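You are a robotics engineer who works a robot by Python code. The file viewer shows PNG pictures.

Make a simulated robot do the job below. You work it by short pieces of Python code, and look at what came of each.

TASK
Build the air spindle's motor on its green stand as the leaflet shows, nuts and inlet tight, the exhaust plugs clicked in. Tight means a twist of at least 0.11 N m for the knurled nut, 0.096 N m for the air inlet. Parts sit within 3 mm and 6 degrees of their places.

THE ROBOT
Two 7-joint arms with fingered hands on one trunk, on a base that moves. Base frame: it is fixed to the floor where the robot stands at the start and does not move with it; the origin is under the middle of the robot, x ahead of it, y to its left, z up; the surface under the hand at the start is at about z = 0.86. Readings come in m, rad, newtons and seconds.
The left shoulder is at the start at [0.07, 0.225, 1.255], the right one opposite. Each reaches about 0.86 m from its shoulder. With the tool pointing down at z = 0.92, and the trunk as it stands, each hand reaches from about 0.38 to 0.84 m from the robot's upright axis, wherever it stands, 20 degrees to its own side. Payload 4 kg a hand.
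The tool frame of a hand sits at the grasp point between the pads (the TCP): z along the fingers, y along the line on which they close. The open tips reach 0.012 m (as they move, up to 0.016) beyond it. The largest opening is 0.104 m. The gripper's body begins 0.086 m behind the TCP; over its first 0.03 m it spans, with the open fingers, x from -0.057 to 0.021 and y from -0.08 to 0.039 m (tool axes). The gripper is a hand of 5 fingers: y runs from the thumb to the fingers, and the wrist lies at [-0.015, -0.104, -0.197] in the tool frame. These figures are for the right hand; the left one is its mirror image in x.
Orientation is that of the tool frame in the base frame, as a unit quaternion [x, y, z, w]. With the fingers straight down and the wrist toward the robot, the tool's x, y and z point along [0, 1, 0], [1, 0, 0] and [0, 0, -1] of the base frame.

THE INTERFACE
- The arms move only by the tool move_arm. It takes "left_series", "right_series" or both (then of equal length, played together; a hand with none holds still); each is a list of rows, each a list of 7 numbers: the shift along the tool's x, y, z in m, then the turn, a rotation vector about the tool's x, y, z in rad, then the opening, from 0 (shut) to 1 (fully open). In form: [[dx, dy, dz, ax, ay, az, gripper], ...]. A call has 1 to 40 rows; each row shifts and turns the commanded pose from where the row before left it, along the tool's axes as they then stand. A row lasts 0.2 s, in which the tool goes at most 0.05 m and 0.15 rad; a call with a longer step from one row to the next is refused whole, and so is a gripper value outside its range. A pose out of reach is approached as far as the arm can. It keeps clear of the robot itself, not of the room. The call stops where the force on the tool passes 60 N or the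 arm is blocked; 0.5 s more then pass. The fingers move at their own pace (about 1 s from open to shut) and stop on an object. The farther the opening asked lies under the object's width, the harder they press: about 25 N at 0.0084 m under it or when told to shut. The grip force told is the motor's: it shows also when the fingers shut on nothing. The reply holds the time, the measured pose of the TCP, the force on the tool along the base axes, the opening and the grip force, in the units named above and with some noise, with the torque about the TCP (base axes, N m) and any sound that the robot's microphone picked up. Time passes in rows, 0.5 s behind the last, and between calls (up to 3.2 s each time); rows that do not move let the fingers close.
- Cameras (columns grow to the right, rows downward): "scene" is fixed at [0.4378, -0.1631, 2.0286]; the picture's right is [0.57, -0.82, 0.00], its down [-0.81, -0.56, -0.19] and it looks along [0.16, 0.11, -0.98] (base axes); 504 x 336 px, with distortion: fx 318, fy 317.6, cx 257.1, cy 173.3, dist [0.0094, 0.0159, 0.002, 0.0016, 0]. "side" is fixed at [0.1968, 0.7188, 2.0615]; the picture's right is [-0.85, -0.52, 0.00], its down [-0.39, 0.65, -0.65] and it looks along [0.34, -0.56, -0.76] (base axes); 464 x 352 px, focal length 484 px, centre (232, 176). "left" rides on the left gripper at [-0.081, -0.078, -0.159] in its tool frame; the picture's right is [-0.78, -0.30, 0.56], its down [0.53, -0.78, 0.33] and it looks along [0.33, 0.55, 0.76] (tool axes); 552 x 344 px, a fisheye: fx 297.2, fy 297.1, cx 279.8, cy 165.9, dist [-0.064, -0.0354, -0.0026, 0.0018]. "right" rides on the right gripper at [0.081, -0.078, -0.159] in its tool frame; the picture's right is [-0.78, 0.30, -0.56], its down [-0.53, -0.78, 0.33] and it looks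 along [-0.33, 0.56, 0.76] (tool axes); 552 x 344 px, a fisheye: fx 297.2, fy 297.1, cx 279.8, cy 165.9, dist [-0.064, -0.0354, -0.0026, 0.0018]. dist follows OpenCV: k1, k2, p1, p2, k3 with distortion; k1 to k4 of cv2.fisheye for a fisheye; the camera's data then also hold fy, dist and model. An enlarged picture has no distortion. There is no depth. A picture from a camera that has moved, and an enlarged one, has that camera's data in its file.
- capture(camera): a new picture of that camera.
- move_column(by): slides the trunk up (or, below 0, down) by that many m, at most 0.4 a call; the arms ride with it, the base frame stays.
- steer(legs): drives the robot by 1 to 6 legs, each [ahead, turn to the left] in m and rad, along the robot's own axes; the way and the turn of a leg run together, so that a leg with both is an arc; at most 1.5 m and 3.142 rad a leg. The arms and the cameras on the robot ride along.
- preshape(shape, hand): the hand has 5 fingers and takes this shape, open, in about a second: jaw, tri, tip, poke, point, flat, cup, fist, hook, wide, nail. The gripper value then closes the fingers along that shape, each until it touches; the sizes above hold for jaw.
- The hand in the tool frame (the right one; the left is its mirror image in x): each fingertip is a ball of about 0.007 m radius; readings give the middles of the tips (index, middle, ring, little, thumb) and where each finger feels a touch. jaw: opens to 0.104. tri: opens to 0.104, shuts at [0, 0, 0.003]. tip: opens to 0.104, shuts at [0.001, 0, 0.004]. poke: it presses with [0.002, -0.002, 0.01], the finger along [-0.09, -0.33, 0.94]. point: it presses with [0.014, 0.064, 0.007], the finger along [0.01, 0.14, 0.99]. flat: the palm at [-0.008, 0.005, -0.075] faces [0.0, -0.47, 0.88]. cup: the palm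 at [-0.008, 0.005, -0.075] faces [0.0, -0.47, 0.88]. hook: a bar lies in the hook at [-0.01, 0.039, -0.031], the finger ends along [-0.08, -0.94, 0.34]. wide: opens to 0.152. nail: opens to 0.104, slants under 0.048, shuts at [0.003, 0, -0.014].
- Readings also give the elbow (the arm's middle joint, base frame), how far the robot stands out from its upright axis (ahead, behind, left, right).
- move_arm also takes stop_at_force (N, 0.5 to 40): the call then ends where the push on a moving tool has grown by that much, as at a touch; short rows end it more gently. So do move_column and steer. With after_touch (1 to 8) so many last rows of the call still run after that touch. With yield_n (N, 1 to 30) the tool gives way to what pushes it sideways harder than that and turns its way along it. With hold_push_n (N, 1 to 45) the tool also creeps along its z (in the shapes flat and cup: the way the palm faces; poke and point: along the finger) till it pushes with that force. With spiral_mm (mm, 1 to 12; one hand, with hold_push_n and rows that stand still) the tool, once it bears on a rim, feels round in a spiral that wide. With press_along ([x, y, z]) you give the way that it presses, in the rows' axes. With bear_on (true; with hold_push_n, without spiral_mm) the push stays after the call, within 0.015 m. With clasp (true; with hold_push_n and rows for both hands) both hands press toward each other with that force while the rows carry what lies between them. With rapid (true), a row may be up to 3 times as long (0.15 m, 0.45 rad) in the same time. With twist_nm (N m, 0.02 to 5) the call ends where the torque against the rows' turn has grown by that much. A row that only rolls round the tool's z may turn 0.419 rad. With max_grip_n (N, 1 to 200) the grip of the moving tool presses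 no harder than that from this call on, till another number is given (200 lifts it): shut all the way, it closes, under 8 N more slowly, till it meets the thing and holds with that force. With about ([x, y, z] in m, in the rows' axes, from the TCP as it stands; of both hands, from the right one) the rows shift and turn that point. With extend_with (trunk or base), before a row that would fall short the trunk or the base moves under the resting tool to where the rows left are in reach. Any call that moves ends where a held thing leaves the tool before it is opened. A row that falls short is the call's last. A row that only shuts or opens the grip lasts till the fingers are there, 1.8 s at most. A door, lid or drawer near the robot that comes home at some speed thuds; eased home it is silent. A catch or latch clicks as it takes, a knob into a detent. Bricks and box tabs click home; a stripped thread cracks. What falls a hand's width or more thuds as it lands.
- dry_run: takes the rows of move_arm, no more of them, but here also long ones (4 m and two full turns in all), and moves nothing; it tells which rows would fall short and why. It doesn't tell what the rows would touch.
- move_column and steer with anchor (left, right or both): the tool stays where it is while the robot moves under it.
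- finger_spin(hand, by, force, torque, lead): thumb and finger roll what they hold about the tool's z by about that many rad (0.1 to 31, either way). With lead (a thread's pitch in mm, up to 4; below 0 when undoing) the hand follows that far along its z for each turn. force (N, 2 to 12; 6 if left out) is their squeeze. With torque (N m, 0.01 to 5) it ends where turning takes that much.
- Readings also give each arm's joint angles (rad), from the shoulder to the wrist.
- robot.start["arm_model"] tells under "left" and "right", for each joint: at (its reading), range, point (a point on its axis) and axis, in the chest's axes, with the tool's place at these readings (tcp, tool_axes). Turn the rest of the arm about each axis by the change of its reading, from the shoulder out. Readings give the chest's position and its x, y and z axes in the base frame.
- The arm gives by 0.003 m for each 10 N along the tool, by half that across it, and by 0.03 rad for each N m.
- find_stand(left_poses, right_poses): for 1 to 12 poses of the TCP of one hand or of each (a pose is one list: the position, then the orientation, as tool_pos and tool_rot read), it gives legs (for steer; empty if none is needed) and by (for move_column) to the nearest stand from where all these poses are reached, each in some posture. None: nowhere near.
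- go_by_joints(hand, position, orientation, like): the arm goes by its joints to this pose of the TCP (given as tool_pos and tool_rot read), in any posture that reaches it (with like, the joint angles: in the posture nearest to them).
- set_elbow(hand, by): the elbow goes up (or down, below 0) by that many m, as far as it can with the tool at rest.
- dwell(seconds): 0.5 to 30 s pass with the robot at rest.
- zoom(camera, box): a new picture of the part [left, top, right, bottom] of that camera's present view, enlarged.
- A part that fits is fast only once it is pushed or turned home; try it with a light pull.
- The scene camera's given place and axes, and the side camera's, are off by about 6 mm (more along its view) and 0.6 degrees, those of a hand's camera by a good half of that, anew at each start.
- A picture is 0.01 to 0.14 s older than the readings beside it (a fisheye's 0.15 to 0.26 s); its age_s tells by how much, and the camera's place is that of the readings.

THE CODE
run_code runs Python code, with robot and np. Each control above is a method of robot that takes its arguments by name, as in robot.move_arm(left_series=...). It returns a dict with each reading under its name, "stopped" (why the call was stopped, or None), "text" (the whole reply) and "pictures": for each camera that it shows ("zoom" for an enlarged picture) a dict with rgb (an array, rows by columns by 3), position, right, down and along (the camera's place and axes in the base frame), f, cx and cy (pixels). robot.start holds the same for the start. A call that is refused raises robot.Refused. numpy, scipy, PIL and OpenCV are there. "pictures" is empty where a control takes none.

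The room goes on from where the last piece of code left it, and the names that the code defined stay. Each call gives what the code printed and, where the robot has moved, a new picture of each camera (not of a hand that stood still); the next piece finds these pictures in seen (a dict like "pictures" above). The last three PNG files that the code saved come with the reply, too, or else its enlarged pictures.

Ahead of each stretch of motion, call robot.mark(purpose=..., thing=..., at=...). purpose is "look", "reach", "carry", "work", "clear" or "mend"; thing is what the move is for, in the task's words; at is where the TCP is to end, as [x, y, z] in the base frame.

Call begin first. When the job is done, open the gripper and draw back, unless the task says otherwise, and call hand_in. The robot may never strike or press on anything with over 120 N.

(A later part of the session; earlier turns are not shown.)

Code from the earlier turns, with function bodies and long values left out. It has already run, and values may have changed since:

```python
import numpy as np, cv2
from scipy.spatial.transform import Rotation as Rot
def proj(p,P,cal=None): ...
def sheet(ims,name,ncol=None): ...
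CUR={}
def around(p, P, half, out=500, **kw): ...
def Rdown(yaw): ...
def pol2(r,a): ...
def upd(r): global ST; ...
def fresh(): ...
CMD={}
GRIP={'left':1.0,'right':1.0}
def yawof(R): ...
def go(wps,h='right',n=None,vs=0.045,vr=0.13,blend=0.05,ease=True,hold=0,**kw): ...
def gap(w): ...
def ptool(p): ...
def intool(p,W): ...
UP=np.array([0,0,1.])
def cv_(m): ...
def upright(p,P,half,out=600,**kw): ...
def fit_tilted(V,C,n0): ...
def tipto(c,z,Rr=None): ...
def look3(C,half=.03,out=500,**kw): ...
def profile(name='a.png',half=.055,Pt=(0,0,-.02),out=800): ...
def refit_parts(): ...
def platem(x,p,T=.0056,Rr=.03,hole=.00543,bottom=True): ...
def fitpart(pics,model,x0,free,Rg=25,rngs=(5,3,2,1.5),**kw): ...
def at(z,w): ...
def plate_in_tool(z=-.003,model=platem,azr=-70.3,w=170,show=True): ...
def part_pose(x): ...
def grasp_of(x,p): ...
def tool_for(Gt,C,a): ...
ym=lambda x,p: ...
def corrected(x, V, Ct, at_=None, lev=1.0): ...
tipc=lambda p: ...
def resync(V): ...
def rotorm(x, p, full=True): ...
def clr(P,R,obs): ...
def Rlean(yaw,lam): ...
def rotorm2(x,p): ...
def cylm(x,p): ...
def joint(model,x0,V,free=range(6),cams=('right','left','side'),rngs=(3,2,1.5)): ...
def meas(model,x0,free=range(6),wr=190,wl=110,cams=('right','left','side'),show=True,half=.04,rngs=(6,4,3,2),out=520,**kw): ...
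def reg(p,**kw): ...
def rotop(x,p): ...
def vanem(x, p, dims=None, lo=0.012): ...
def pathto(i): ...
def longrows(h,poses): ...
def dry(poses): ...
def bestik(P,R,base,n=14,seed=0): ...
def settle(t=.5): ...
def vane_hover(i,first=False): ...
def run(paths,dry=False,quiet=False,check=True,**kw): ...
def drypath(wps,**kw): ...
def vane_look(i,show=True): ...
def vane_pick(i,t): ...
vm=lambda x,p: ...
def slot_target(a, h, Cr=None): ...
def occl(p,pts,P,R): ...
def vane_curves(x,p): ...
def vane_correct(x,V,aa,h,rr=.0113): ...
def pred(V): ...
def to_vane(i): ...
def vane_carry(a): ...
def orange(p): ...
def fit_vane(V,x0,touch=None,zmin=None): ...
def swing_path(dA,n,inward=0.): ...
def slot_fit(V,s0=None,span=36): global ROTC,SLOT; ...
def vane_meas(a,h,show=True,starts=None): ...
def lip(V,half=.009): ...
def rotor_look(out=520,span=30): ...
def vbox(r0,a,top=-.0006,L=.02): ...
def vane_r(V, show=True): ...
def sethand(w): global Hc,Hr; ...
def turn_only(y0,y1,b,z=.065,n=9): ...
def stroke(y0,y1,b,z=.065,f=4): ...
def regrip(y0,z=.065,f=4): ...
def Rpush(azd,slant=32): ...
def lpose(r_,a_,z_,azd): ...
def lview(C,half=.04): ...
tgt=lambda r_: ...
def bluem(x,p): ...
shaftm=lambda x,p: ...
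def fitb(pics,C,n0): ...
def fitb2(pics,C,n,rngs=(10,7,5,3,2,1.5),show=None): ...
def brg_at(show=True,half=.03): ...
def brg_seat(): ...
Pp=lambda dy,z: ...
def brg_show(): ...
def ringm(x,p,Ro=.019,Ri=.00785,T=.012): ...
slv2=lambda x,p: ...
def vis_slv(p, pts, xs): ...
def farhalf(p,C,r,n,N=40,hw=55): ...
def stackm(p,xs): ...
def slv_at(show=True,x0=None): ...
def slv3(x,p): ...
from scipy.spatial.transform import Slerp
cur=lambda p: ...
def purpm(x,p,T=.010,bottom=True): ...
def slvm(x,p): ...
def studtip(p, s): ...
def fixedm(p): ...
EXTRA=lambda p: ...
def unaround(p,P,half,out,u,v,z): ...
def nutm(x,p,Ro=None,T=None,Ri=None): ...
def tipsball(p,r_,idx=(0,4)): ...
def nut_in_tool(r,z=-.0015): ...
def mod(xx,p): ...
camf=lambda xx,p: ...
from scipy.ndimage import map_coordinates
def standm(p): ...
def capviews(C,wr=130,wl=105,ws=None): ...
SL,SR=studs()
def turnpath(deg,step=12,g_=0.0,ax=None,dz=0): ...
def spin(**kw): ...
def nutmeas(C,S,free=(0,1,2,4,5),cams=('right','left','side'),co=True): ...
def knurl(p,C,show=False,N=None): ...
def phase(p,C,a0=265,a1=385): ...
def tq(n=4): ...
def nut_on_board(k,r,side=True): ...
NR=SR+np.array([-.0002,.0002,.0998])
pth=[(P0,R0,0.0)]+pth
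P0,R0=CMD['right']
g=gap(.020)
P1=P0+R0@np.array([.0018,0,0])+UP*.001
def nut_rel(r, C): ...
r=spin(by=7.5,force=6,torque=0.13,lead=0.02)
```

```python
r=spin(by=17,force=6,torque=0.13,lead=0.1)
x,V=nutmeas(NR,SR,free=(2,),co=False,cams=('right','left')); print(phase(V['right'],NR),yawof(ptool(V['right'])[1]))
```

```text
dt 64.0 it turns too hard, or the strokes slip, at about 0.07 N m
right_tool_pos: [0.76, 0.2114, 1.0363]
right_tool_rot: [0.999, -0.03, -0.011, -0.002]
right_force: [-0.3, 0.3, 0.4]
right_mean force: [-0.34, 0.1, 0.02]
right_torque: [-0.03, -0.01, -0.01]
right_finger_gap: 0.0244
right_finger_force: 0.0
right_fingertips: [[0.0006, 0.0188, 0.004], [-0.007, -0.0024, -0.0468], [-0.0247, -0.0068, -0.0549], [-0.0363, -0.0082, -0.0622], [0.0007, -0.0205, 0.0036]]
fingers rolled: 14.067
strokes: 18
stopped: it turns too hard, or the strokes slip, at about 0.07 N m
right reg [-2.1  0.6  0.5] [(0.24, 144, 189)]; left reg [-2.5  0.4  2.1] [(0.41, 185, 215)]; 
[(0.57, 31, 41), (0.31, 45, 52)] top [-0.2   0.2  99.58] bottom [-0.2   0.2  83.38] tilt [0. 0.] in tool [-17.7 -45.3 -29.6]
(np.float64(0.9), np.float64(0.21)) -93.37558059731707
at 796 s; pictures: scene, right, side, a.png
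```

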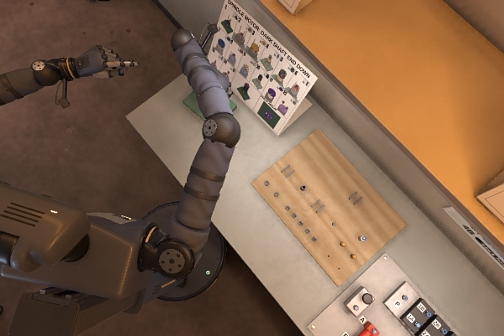

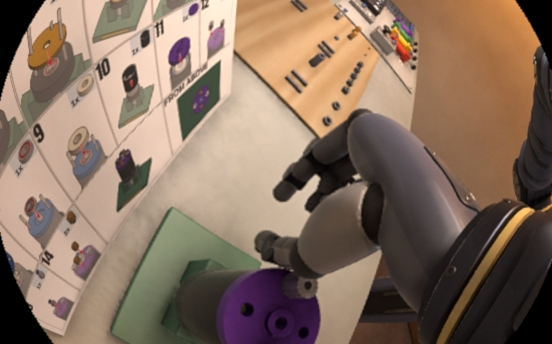

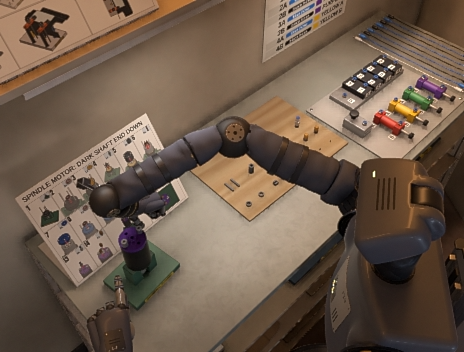

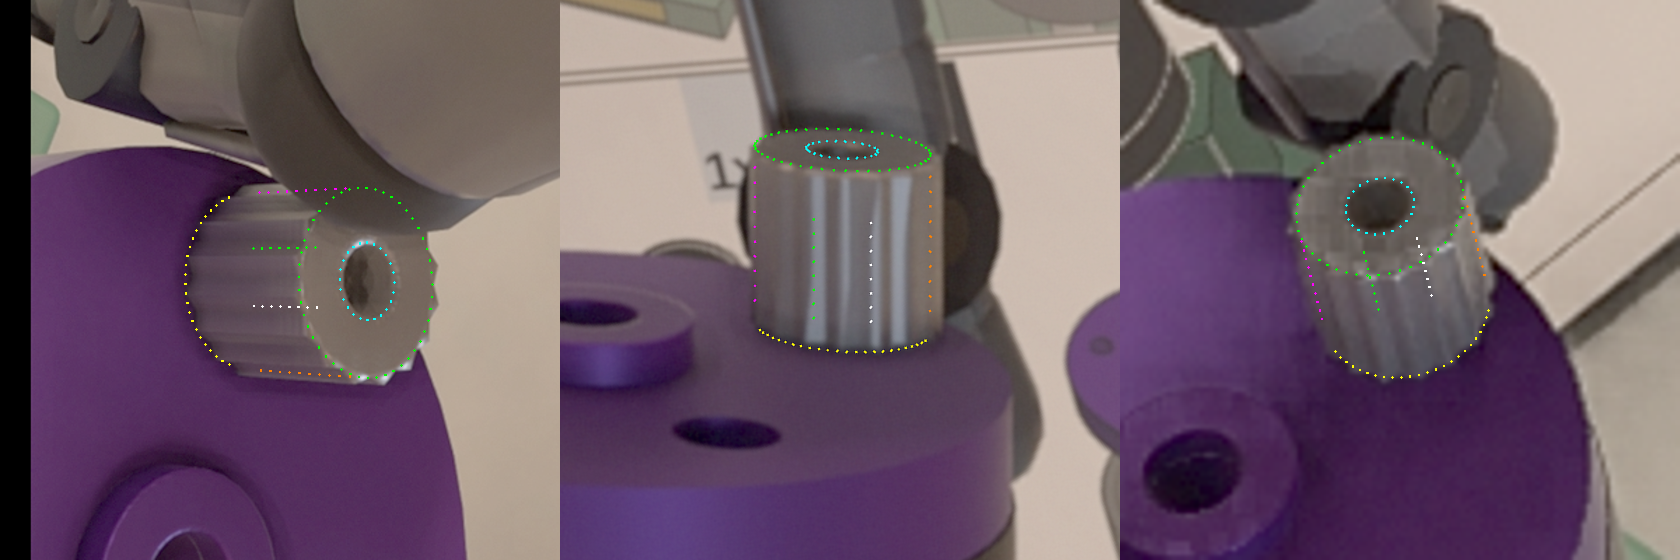

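```python
robot.mark(purpose='mend',thing='knurled nut',at=list(np.round(NR+UP*.015,4)))
NR=SR+np.array([-.0002,.0002,.0997])
fresh(); P0,R0=ptool(CUR['right']); CMD['right']=(P0,R0); GRIP['right']=gap(.025)
Rk=Rdown(45); Ph=NR-Rk@np.array([.0005,-.0005,.016]); g=.01
r=go([(P0+np.array([0,-.004,.02]),R0,GRIP['right']),(P0+np.array([0,-.002,.058]),R0,GRIP['right']),(Ph+UP*.012,Rdown(10),g),(Ph,Rk,g)],hold=3,blend=.012,max_grip_n=200); print(r['right_fingertips'])
def phaseL(p,C,az0=None,half=45):
    # knurl phase from the side stripes seen by the left camera
    d=p['position']-C; a=np.degrees(np.arctan2(d[1],d[0])); th=np.arange(a-half,a+half,.75); im=np.asarray(p['rgb'],float).mean(2)
    o=[]
    for z in(.003,.005,.007,.009,.011):
        uv=np.array([proj(p,C-UP*z+pol2(.0076,np.radians(t))) for t in th]); o.append(map_coordinates(im,[uv[:,1],uv[:,0]],order=1))
    g_=np.mean(o,0); g_=(g_-g_.mean())*np.hanning(len(g_)); z=np.sum(g_*np.exp(1j*np.radians(th)*16)); return round(float(np.degrees(np.angle(z))/16%22.5),1),round(float(abs(z)))
it,V=nut_rel(r,NR); print(phaseL(V['left'],NR))
```

```text
right P [0.7454 0.2586 1.0821] yaw 44.8 err [-1.4  0.1  1.5] [-0.19 -0.17 -0.18] F [-0.2, 0.3, -0.1] T [0.0, -0.01, -0.01] gap 0.0 ff 25.0 cz 1.1926 right_mean force: [0.15, -0.08, -0.27] right joints allow a turn about the tool's z of: [2.618, -2.094]
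[[0.0023, 0.004, 0.0044], [-0.009, -0.0024, -0.0583], [-0.0248, -0.0061, -0.0645], [-0.0371, -0.0046, -0.0696], [-0.0037, -0.004, 0.0013]]
right reg [-1.  -0.8 -0.9] [(0.26, 205, 241)]; left reg [-2.3  0.4  2.2] [(0.33, 201, 232)]; 
[(0.49, 33, 47)] off [-0.71  0.64  0.  ] in tool [-0.4   0.38 16.48] phase (np.float64(9.0), np.float64(0.14)) yaw 44.9
(9.5, 357)
at 801 s; pictures: scene, right, side, a.png
```

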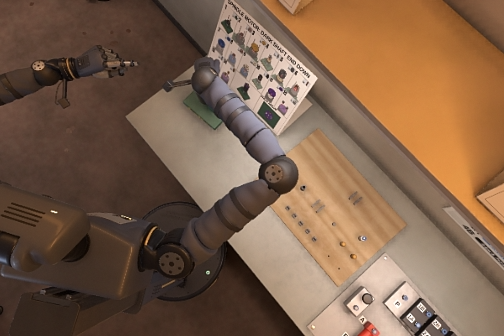

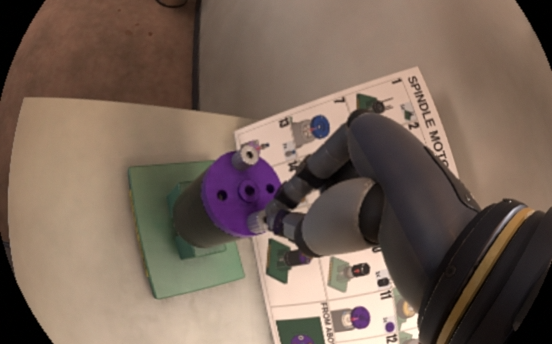

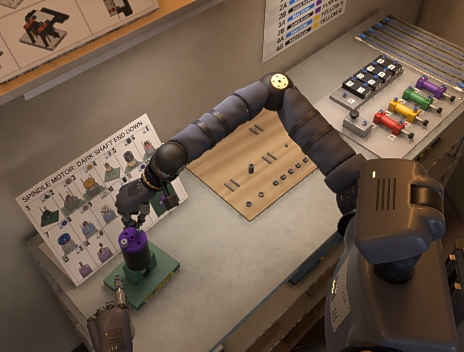

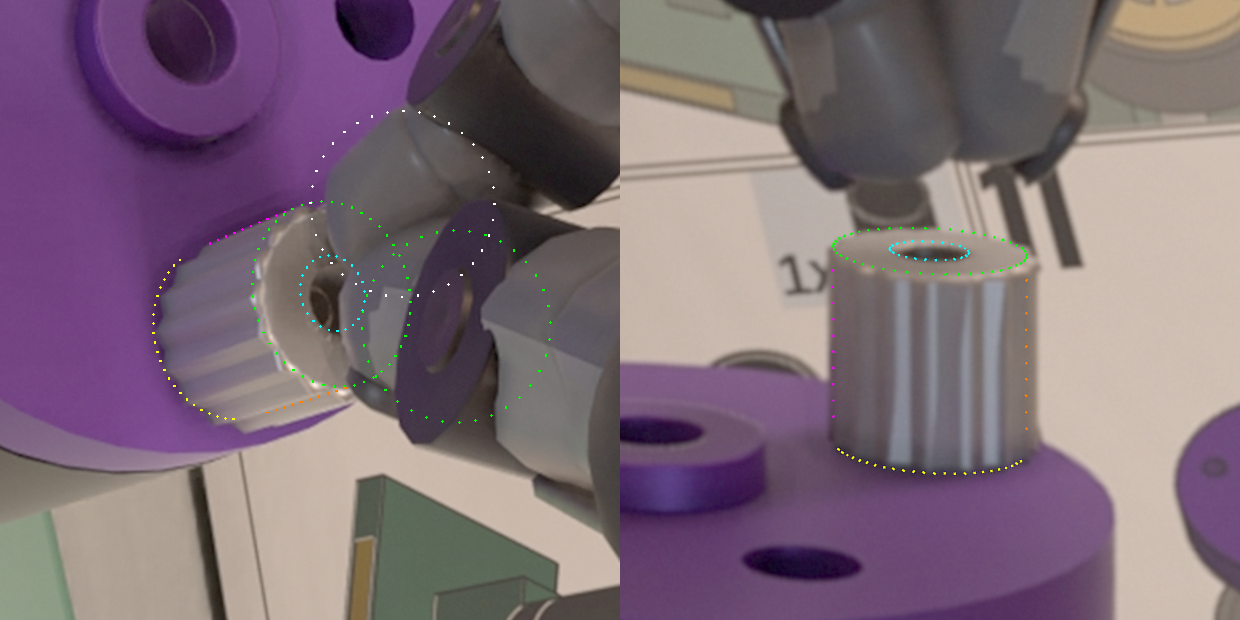

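```python
robot.mark(purpose='work',thing='knurled nut',at=list(np.round(NR+UP*.009,4)))
P0,R0=CMD['right']
r=run({'right':[(P0-UP*d,R0,g) for d in(.002,.004,.005,.006,.007,.008,.009)]},stop_at_force=3); print(r['right_fingertips'])
P0,R0=CMD['right']
r=run({'right':[(P0,R0,g)]*6},hold_push_n=20,bear_on=True); print(r['right_fingertips']); print(r['text'][-200:])
V=capviews(NR); print(intool(V['right'],NR)*1e3,phaseL(V['left'],NR))
sheet([around(V['right'],NR,.025,620,gam=.6),upright(V['left'],NR,.025,620,gam=.6),around(V['side'],NR,.025,620,gam=.6)],'a.png')
```

```text
right P [0.7448 0.2591 1.0756] yaw 44.8 err [0. 0. 0.] [-0.19 -0.17 -0.18] F [-0.6, 0.0, 0.9] T [0.01, 0.02, -0.04] gap 0.0 ff 24.9 cz 1.1926 right joints allow a turn about the tool's z of: [2.618, -2.094] stopped in row 6 (right hand): the force on the tool changed by as much as was asked; the commanded pose now lies on the row's line, as far along as the tool got
[[0.0023, 0.004, 0.0044], [-0.009, -0.0024, -0.0583], [-0.0254, -0.0049, -0.0654], [-0.0371, -0.0046, -0.0696], [-0.0037, -0.004, 0.0013]]
right P [0.7446 0.2596 1.0751] yaw 44.7 err [0. 0. 0.] [0. 0. 0.] F [1.8, -3.0, 21.1] T [0.03, -0.03, -0.02] gap 0.0 ff 24.8 cz 1.1916 right_mean force: [1.46, -1.19, 14.65] right_still pressing with: 20 right joints allow a turn about the tool's z of: [2.793, -2.094]
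[[0.0013, 0.0029, 0.0043], [-0.009, -0.0024, -0.0583], [-0.0254, -0.0049, -0.0654], [-0.0371, -0.0046, -0.0696], [-0.0037, -0.004, 0.0013]]
ng: [0.1331, 0.1612, 0.411]
stands out: [0.648, 0.27, 0.565, 0.513]
chest position: [0.1303, 0.1583, 1.1916]
chest axes: [[0.9154, 0.4025, 0.0023], [-0.4025, 0.9154, -0.0001], [-0.0021, -0.0008, 1.0]]
right reg [-1.2  0.3 -1.1] [(0.3, 182, 232)]; left reg [-1.9 -0.2  0.5] [(0.28, 204, 230)]; 
[-2.3553 -0.558  10.5361] (9.4, 363)
at 804 s; pictures: scene, right, side, a.png
```

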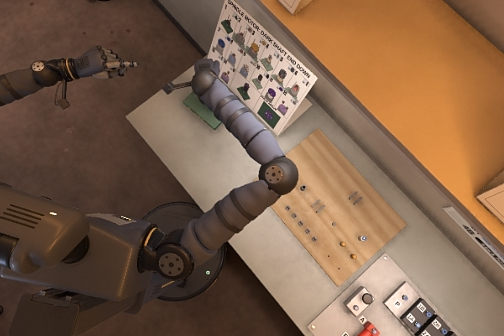

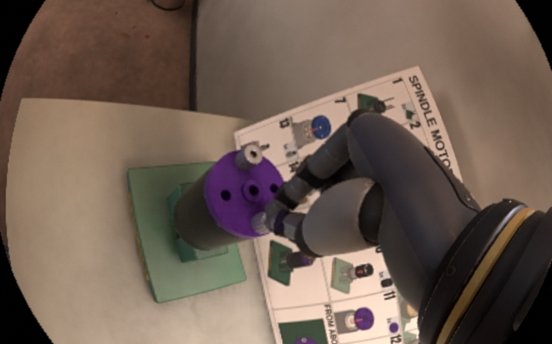

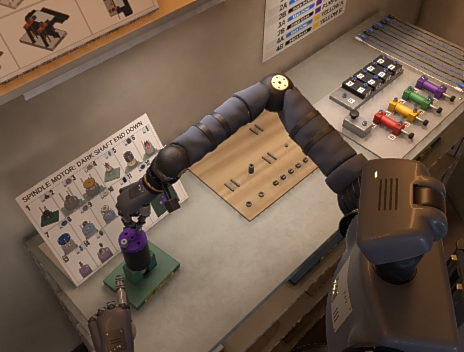

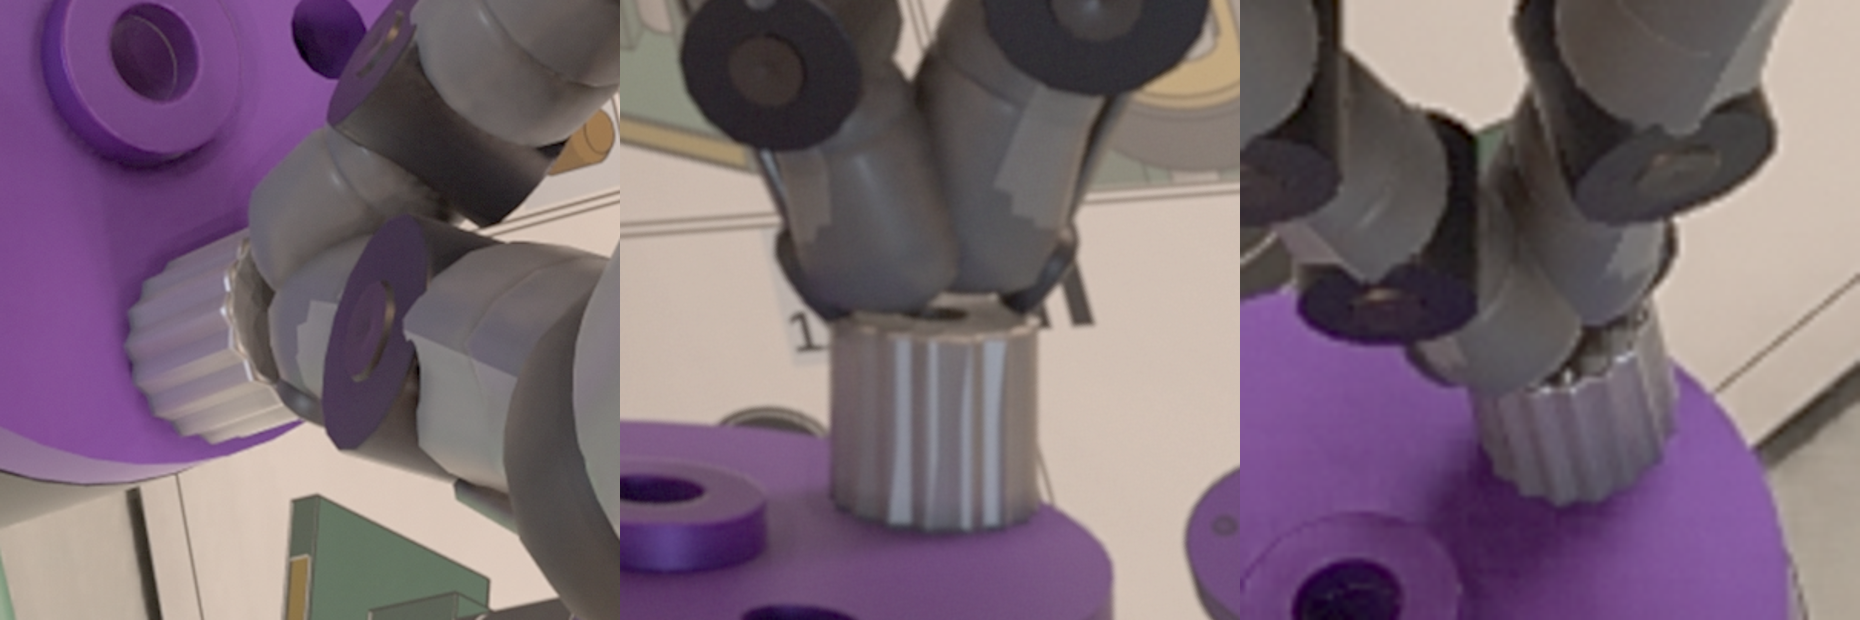

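```python
def tq(n=4,C=None):
    T=[];F=[];Ps=[]
    for i in range(n):
        r=upd(robot.dwell(seconds=.5)); T.append(r['right_torque']); F.append(r['right_force']); Ps.append(r['right_tool_pos'])
    T=np.array(T); F=np.mean(F,0); print('Tz',T[:,2],'mean',T.mean(0).round(3),'F',F.round(1),'tips',r['right_fingertips'][0],r['right_fingertips'][4],'ff',r['right_finger_force'],r.get('right_touch')); return T.mean(0),F
def axis_torque(T,F,V,C):
    P,R=ptool(V['right']); return T[2]-np.cross(C-P,F)[2]
P0,R0=CMD['right']
pth=turnpath(-12,step=1.2,g_=g,ax=P0+R0@np.array([-.0015,-.0003,0]))
r=run({'right':pth},hold_push_n=20,bear_on=True,twist_nm=.14,check=False)
T1,F1=tq(4)
V=capviews(NR); print(intool(V['right'],NR)*1e3,phaseL(V['left'],NR),'axis torque',axis_torque(T1,F1,V,NR))
sheet([around(V['right'],NR,.025,620,gam=.6),upright(V['left'],NR,.025,620,gam=.6),around(V['side'],NR,.025,620,gam=.6)],'a.png')
```

```text
right P [0.7444 0.2611 1.0756] yaw 33.2 err [0. 0. 0.] [ 0.13 -0.13  0.47] F [1.8, -0.3, 19.5] T [0.09, -0.06, -0.01] gap 0.0 ff 24.9 cz 1.1926 right_still pressing with: 20 right joints allow a turn about the tool's z of: [2.443, -2.443]
Tz [-0.01 -0.01  0.02  0.01] mean [ 0.07  -0.055  0.002] F [ 1.5  0.6 19.7] tips [0.0013, 0.0029, 0.0043] [-0.0049, -0.0021, 0.003] ff 24.9 None
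right reg [-1.1 -0.9  0. ] [(0.28, 185, 232)]; left reg [-1.   0.7  1.7] [(0.29, 203, 238)]; 
[-3.1379 -0.1623 10.4675] (9.9, 381) axis torque -0.002682235141424507
at 809 s; pictures: scene, right, side, a.png
```

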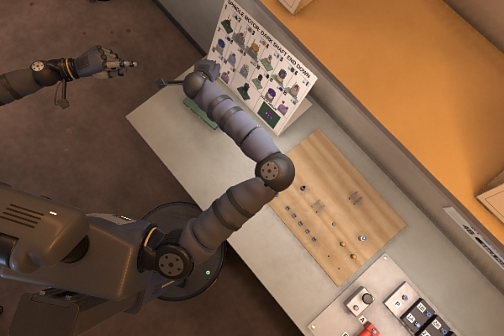

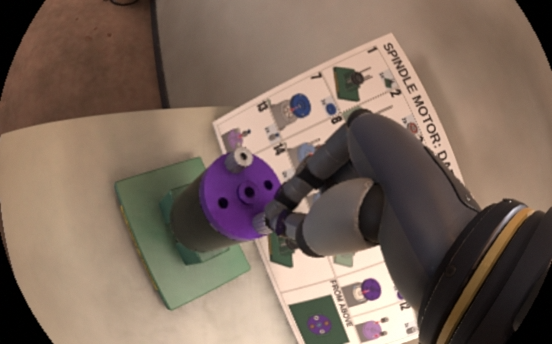

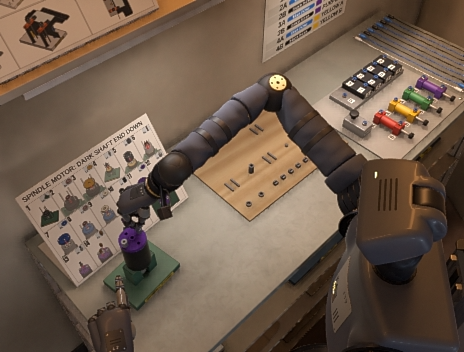

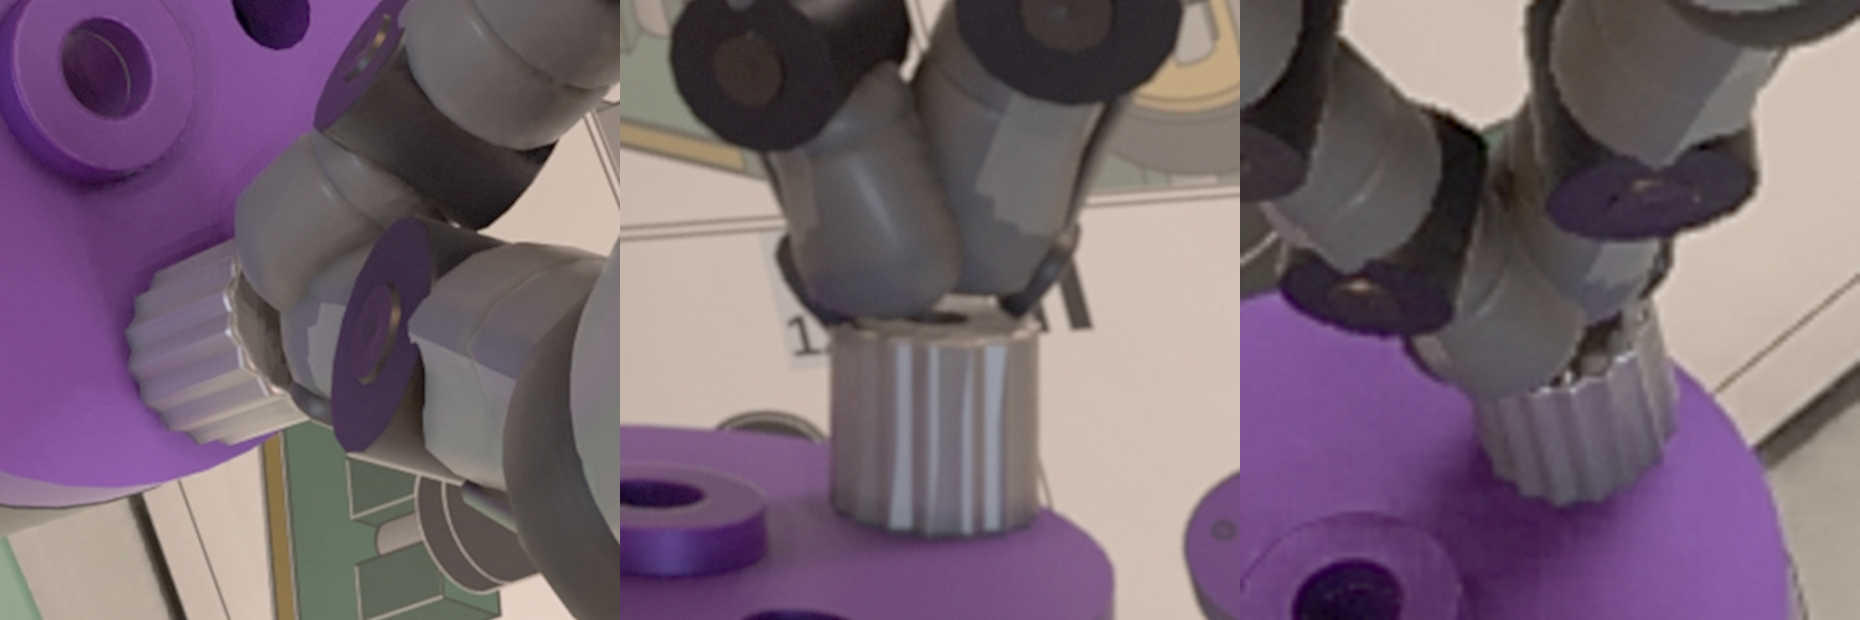

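```python
fresh(); P0,R0=ptool(CUR['right']); CMD['right']=(P0,R0); g=.03
Rk=Rdown(42); P1=P0+R0@np.array([-.0022,0,0])+UP*.003
r=run({'right':[(P0+UP*.003,R0,.01),(P1,Rdown(37),g),(P1,Rk,g),(P1,Rk,g),(P1,Rk,g)]},check=False); print(r['right_fingertips'])
V=capviews(NR); it=intool(V['right'],NR); print(it*1e3,phaseL(V['left'],NR))
sheet([around(V['right'],NR,.025,620,gam=.6),upright(V['left'],NR,.025,620,gam=.6),around(V['side'],NR,.025,620,gam=.6)],'a.png')
```

```text
right P [0.7454 0.2591 1.0742] yaw 41.6 err [-1.2 -1.1 -3.9] [-0.13  0.56 -0.41] F [-0.8, 1.0, 15.9] T [0.07, -0.03, 0.01] gap 0.0056 ff 0.0 cz 1.1926 right_mean force: [-0.12, 1.17, 15.08] right_touch: [[0.0021, 0.007, 0.0114], -, -, -, -] right joints allow a turn about the tool's z of: [2.618, -2.094]
[[0.002, 0.0065, 0.0033], [-0.0088, -0.0034, -0.0464], [-0.0253, -0.0068, -0.0561], [-0.037, -0.0084, -0.0623], [0.0013, -0.0087, 0.0026]]
right reg [-1.2  1.2  1.4] [(0.26, 180, 229)]; left reg [-1.1  1.   1.8] [(0.31, 201, 236)]; 
[-2.6627  0.4168 10.1595] (9.7, 353)
at 810 s; pictures: scene, right, side, a.png
```

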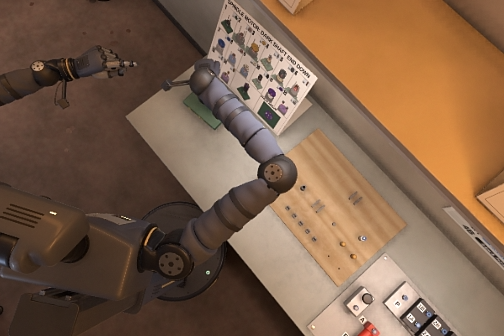

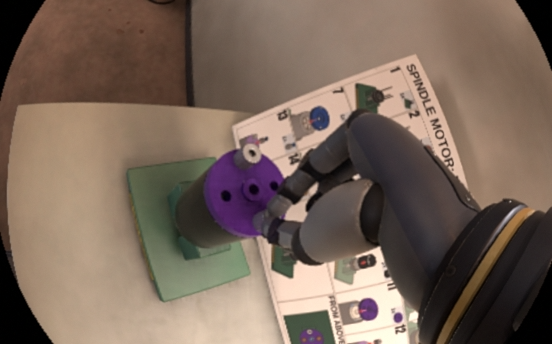

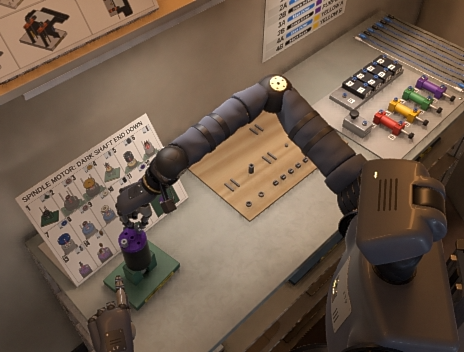

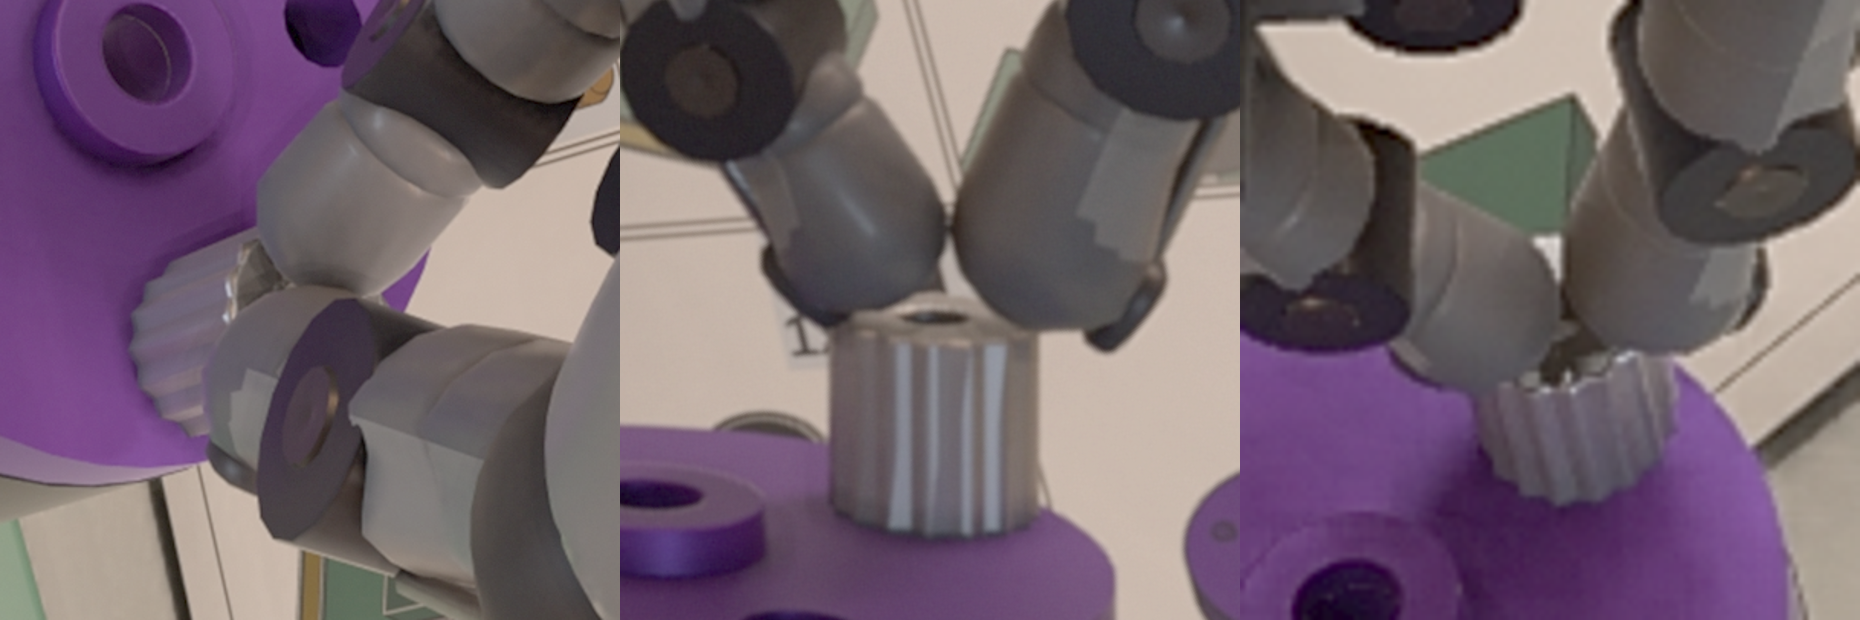

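```python
fresh(); P0,R0=ptool(CUR['right']); CMD['right']=(P0,R0); g=.062
P1=P0+R0@np.array([-.0026,.0008,0])+UP*.008
r=run({'right':[(P0+UP*.004,R0,.03),(P0+UP*.008,R0,.03),(P1,R0,g),(P1,R0,g),(P1,R0,g),(P1,R0,g)]},check=False); print(r['right_fingertips'])
V=capviews(NR); it=intool(V['right'],NR); print(it*1e3,phaseL(V['left'],NR))
sheet([around(V['right'],NR,.025,620,gam=.6,curves=cv_(nutm(np.r_[NR,0,0,0],V['right'])+tipsball(V['right'],r))),upright(V['left'],NR,.025,620,gam=.6),around(V['side'],NR,.025,620,gam=.6)],'a.png')
```

```text
right P [0.7499 0.2575 1.0735] yaw 41.5 err [ 2.3 -0.2 -7.9] [-0.61  0.46 -0.23] F [1.2, 1.1, 2.6] T [0.04, -0.02, 0.0] gap 0.0075 ff 0.0 cz 1.1909 right_mean force: [0.32, 0.12, 1.08] right_touch: [[0.0012, 0.0061, 0.0083], -, -, -, -] right joints allow a turn about the tool's z of: [2.618, -2.094]
[[0.002, 0.0065, 0.0033], [-0.0086, -0.0026, -0.0496], [-0.0251, -0.007, -0.0577], [-0.0362, -0.0079, -0.0635], [0.001, -0.0069, 0.0011]]
right reg [-1.8  0.3 -0.7] [(0.27, 180, 235)]; left reg [-0.5 -0.2  1.5] [(0.37, 199, 243)]; 
[ 2.5637 -0.2747  8.177 ] (9.0, 312)
at 812 s; pictures: scene, right, side, a.png
```

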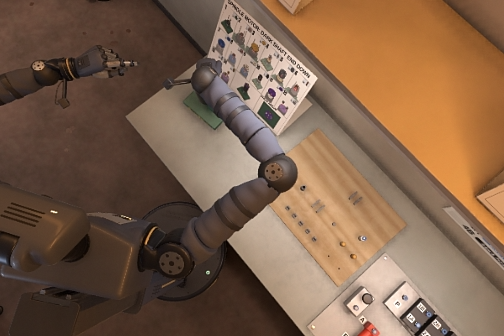

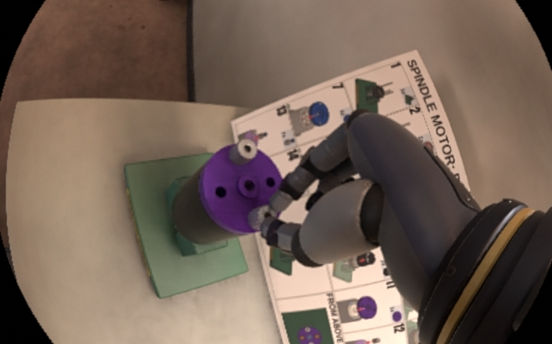

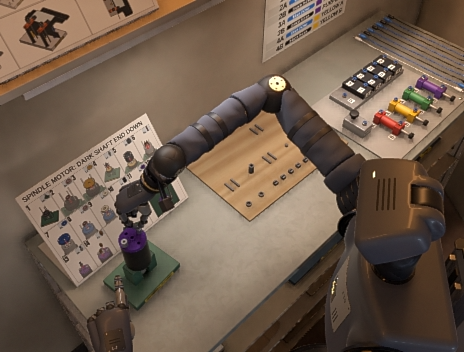

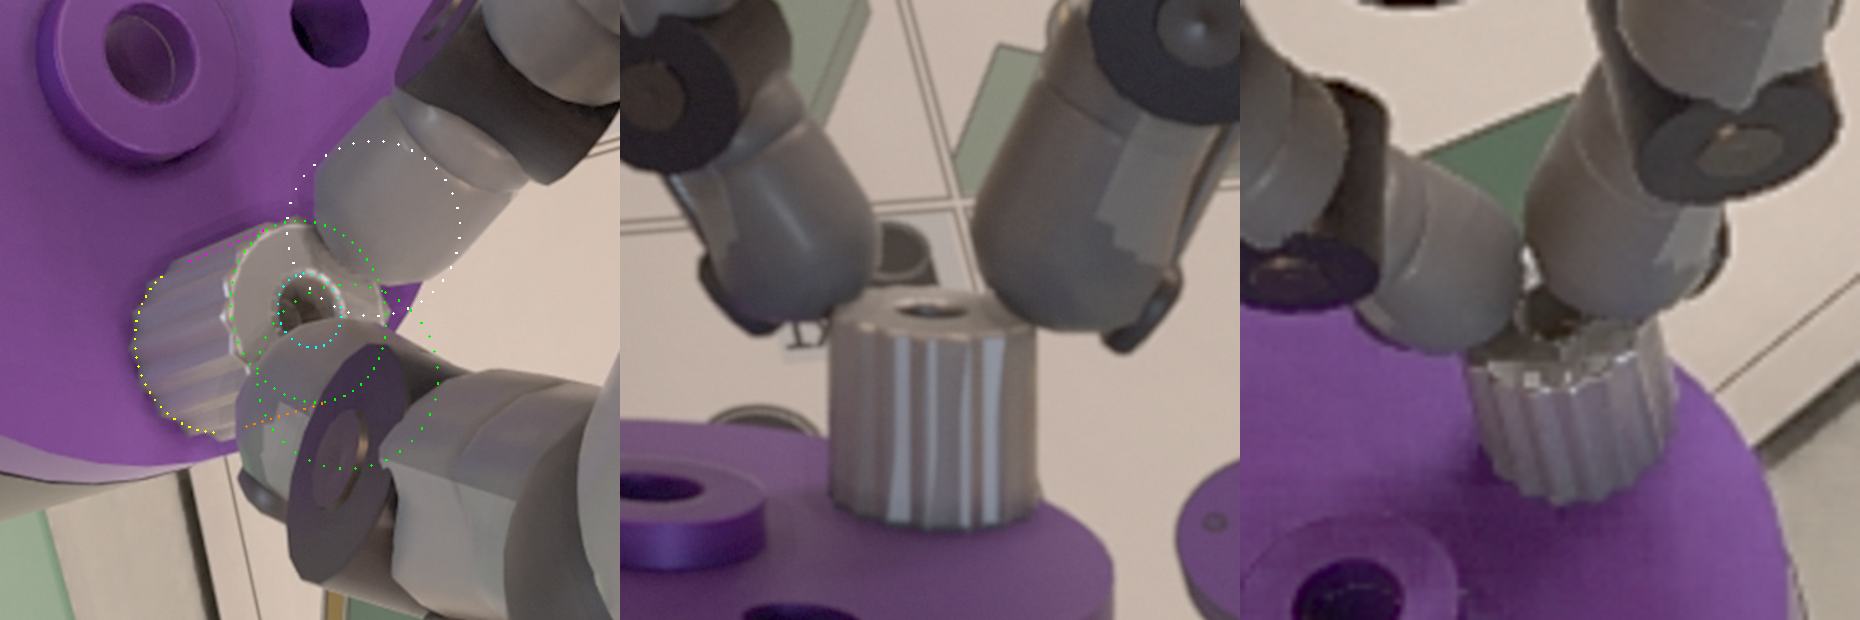

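```python
fresh(); CMD['right']=ptool(CUR['right']); P0,R0=CMD['right']
r=run({'right':[(P0,R0,g)]*7},hold_push_n=26,bear_on=True); print(r['right_fingertips'])
def look3(C=None):
    C=NR if C is None else C
    V=capviews(C); it=intool(V['right'],C); print(it*1e3,phaseL(V['left'],C),'yaw %.1f'%yawof(ptool(V['right'])[1]))
    sheet([around(V['right'],C,.025,620,gam=.6),upright(V['left'],C,.025,620,gam=.6),around(V['side'],C,.025,620,gam=.6)],'a.png'); return it,V
it,V=look3()
```

```text
right P [0.7479 0.2569 1.074 ] yaw 41.5 err [0. 0. 0.] [0. 0. 0.] F [0.3, -4.3, 25.7] T [0.11, -0.13, 0.01] gap 0.0051 ff 0.2 cz 1.1921 right_mean force: [1.25, -3.13, 21.42] right_still pressing with: 26 right_touch: [[0.0004, 0.0075, 0.0091], -, -, -, [0.0, -0.0067, 0.0088]] right joints allow a turn about the tool's z of: [2.618, -2.094]
[[0.002, 0.0083, 0.0031], [-0.009, -0.0034, -0.0467], [-0.0244, -0.0072, -0.0556], [-0.0361, -0.0074, -0.0619], [0.0002, -0.0113, 0.0028]]
right reg [0.  0.6 1.2] [(0.23, 193, 233)]; left reg [-0.8 -0.1  1.3] [(0.3, 213, 236)]; 
[ 2.2007 -0.0218  8.6213] (9.3, 357) yaw 41.5
at 814 s; pictures: scene, left, side, a.png
```

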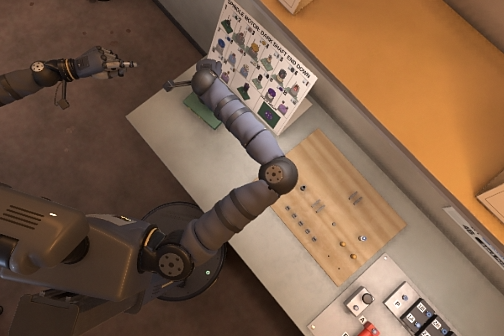

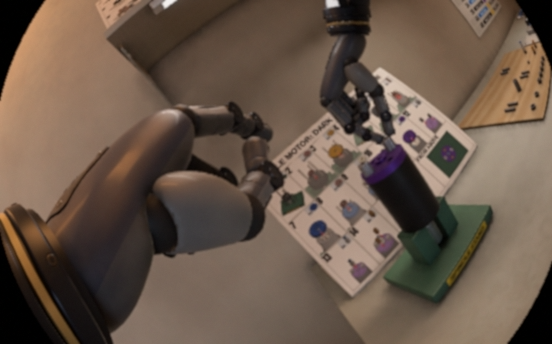

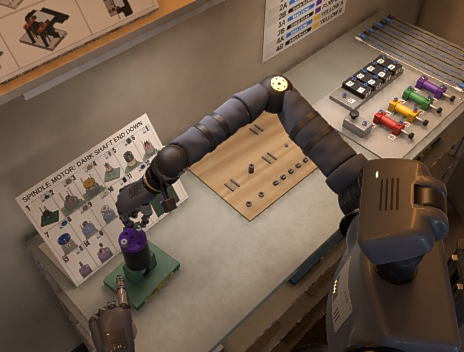

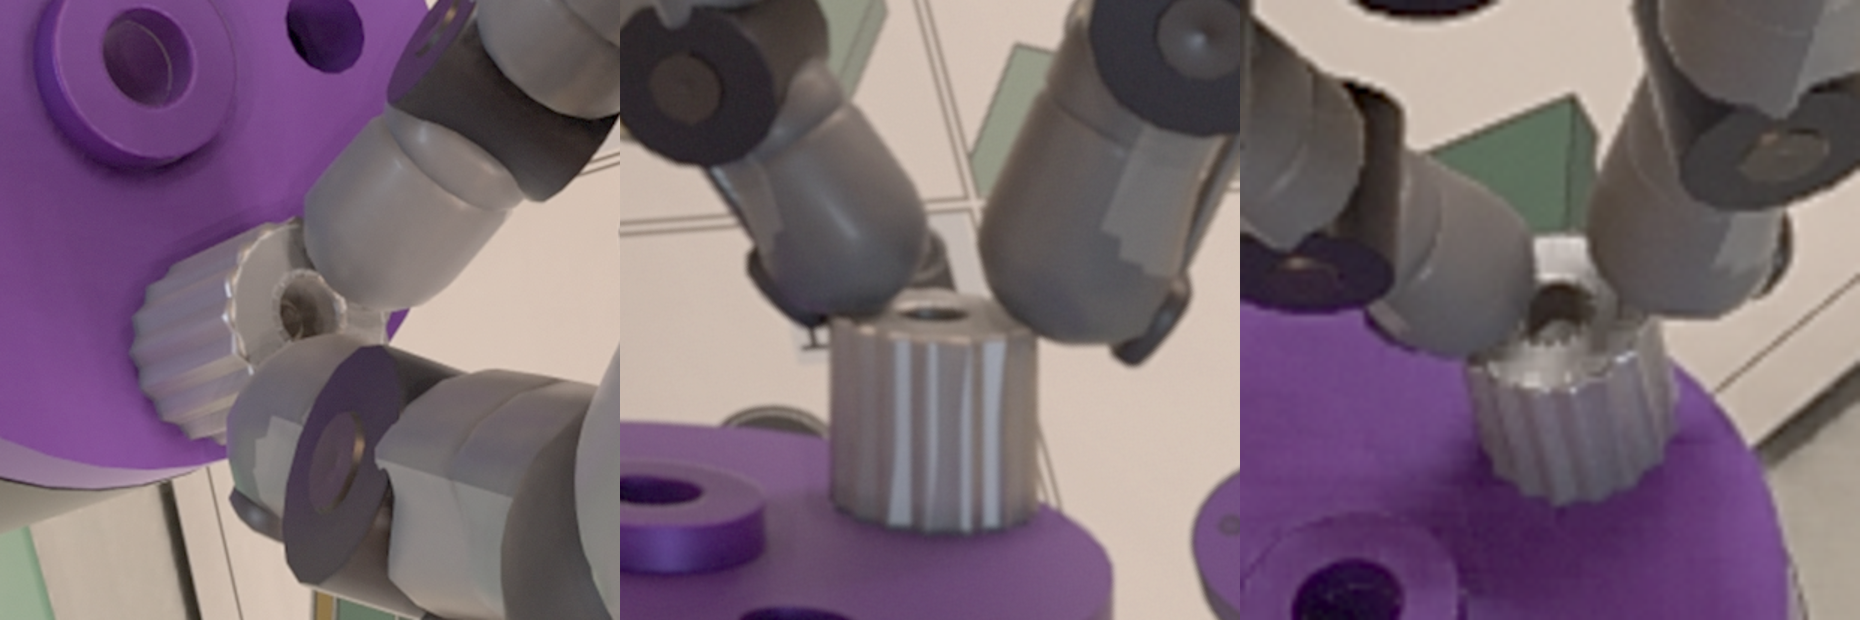

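```python
def cop(T,F,V,rz=-.009):
    ry=(T[0]+rz*F[1])/F[2]; rx=(rz*F[0]-T[1])/F[2]; P,R=ptool(V['right']); return (R.T@np.array([rx,ry,rz]))[:2]*1e3, (R.T@F)
def tiltpath(deg,n,g_,axis=0):
    P0,R0=CMD['right']; c=P0+R0@np.array([.001,0,.009]); o=[]
    for i in range(1,n+1):
        Q=Rot.from_rotvec(R0[:,axis]*np.radians(deg)*i/n).as_matrix(); o.append((c+Q@(P0-c),Q@R0,g_))
    return o
r=run({'right':tiltpath(-5,4,g)},hold_push_n=26,bear_on=True,check=False)
T1,F1=tq(3); it,V=look3(); print('cop',cop(T1,F1,V),'axis',axis_torque(T1,F1,V,NR))
```

```text
right P [0.7482 0.2555 1.06  ] yaw 41.3 err [0. 0. 0.] [0. 0. 0.] F [-0.2, -6.4, 9.6] T [0.07, -0.17, -0.09] gap 0.0031 ff 0.0 cz 1.192 right_still pressing with: 26 right joints allow a turn about the tool's z of: [2.967, -2.443]
Tz [0.02 0.02 0.01] mean [ 0.197 -0.093  0.017] F [ 3.1 -5.3 19.6] tips [0.001, 0.0115, 0.0041] [-0.0009, -0.0139, 0.0038] ff 0.0 [[0.0021, 0.0125, 0.0102], None, None, None, None]
right reg [-1.2  0.4 -0.7] [(0.2, 143, 197)]; left reg [-2.   0.4  0.5] [(0.4, 172, 216)]; 
[ 4.8831  0.1047 -7.229 ] (17.3, 404) yaw 41.2
cop (array([7.1734, 9.8814]), array([ -6.0077,   0.5869, -19.6322])) axis 0.00778423492907721
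at 816 s; pictures: scene, right, side, a.png
```

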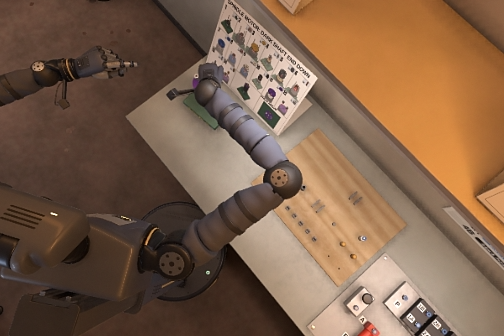

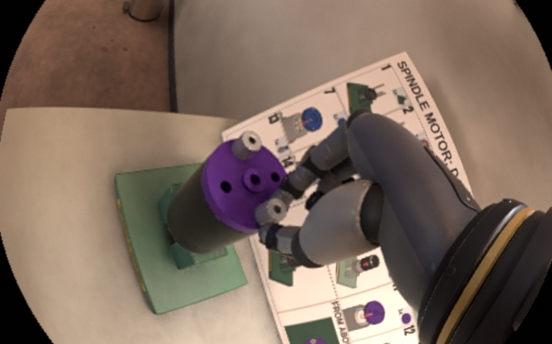

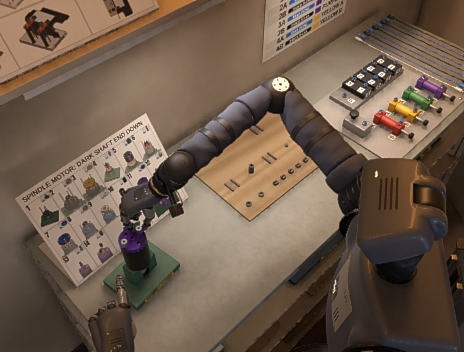

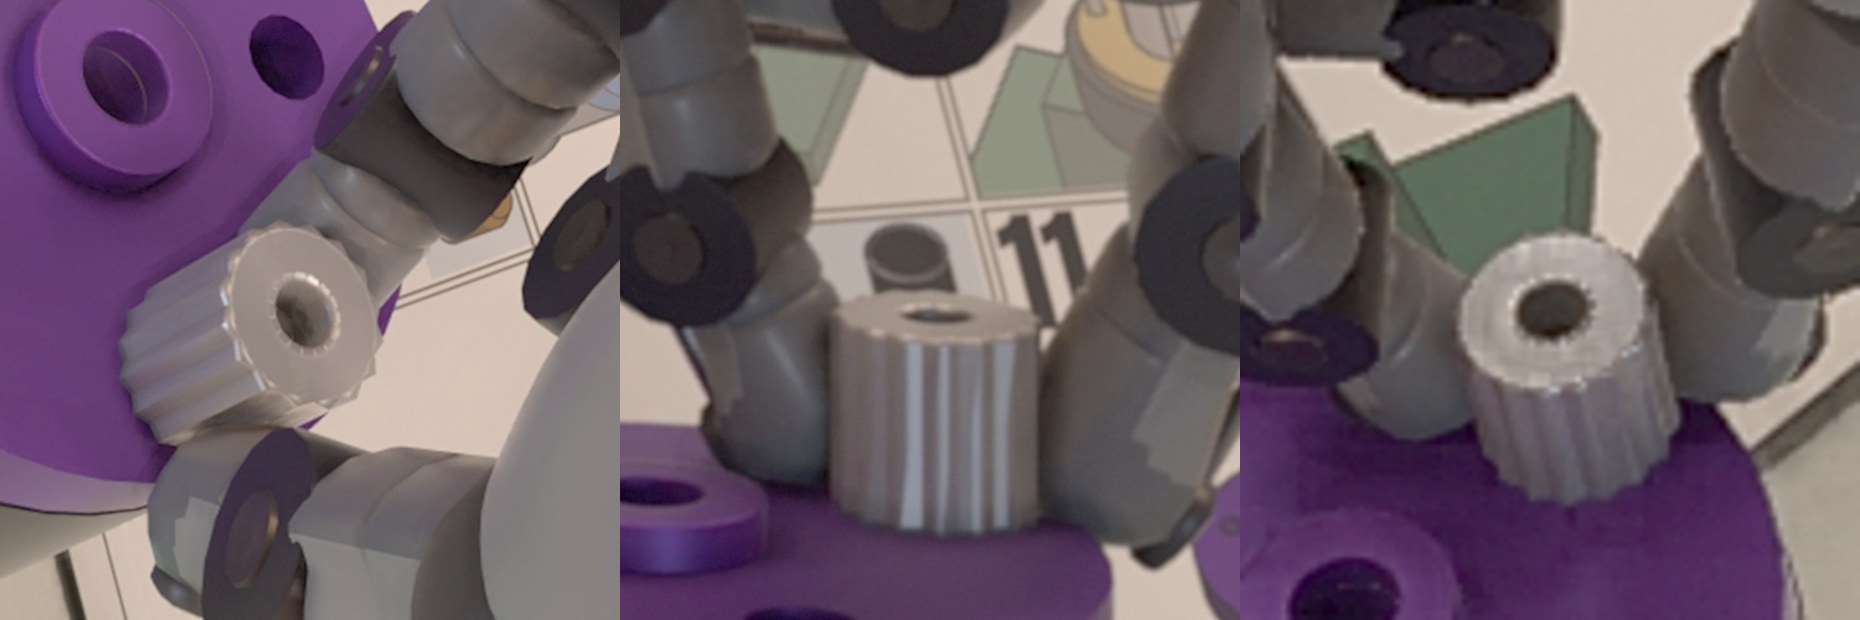

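```python
robot.mark(purpose='mend',thing='knurled nut',at=list(np.round(NR-UP*.002,4)))
fresh(); P0,R0=ptool(CUR['right']); CMD['right']=(P0,R0); g=gap(.024); Rk=Rdown(41)
sl=Slerp([0,1],Rot.from_matrix([R0,Rk]))
r=run({'right':[(P0+UP*.005,R0,.1),(P0+UP*.010,R0,g),(P0+UP*.014,sl(.5).as_matrix(),g),(P0+UP*.016,Rk,g),(P0+UP*.016,Rk,g),(P0+UP*.016,Rk,g)]},check=False)
it,V=look3(); print(ptool(V['right'])[1][:,2])
```

```text
right P [0.7488 0.2562 1.0612] yaw 41.1 err [ -2.1   1.4 -12.9] [-0.64  0.8   0.07] F [2.3, -3.1, 5.2] T [0.07, -0.1, -0.05] gap 0.0263 ff 0.0 cz 1.1914 right_mean force: [1.69, -1.38, 4.55] right joints allow a turn about the tool's z of: [2.618, -2.094]
right reg [-0.1 -0.8 -0.2] [(0.26, 157, 215)]; left reg [-1.3  0.4  1. ] [(0.29, 185, 216)]; 
[ 2.7677 -0.8339 -4.5696] (17.2, 433) yaw 41.2
[-0.0125 -0.0128 -0.9998]
at 818 s; pictures: scene, right, side, a.png
```

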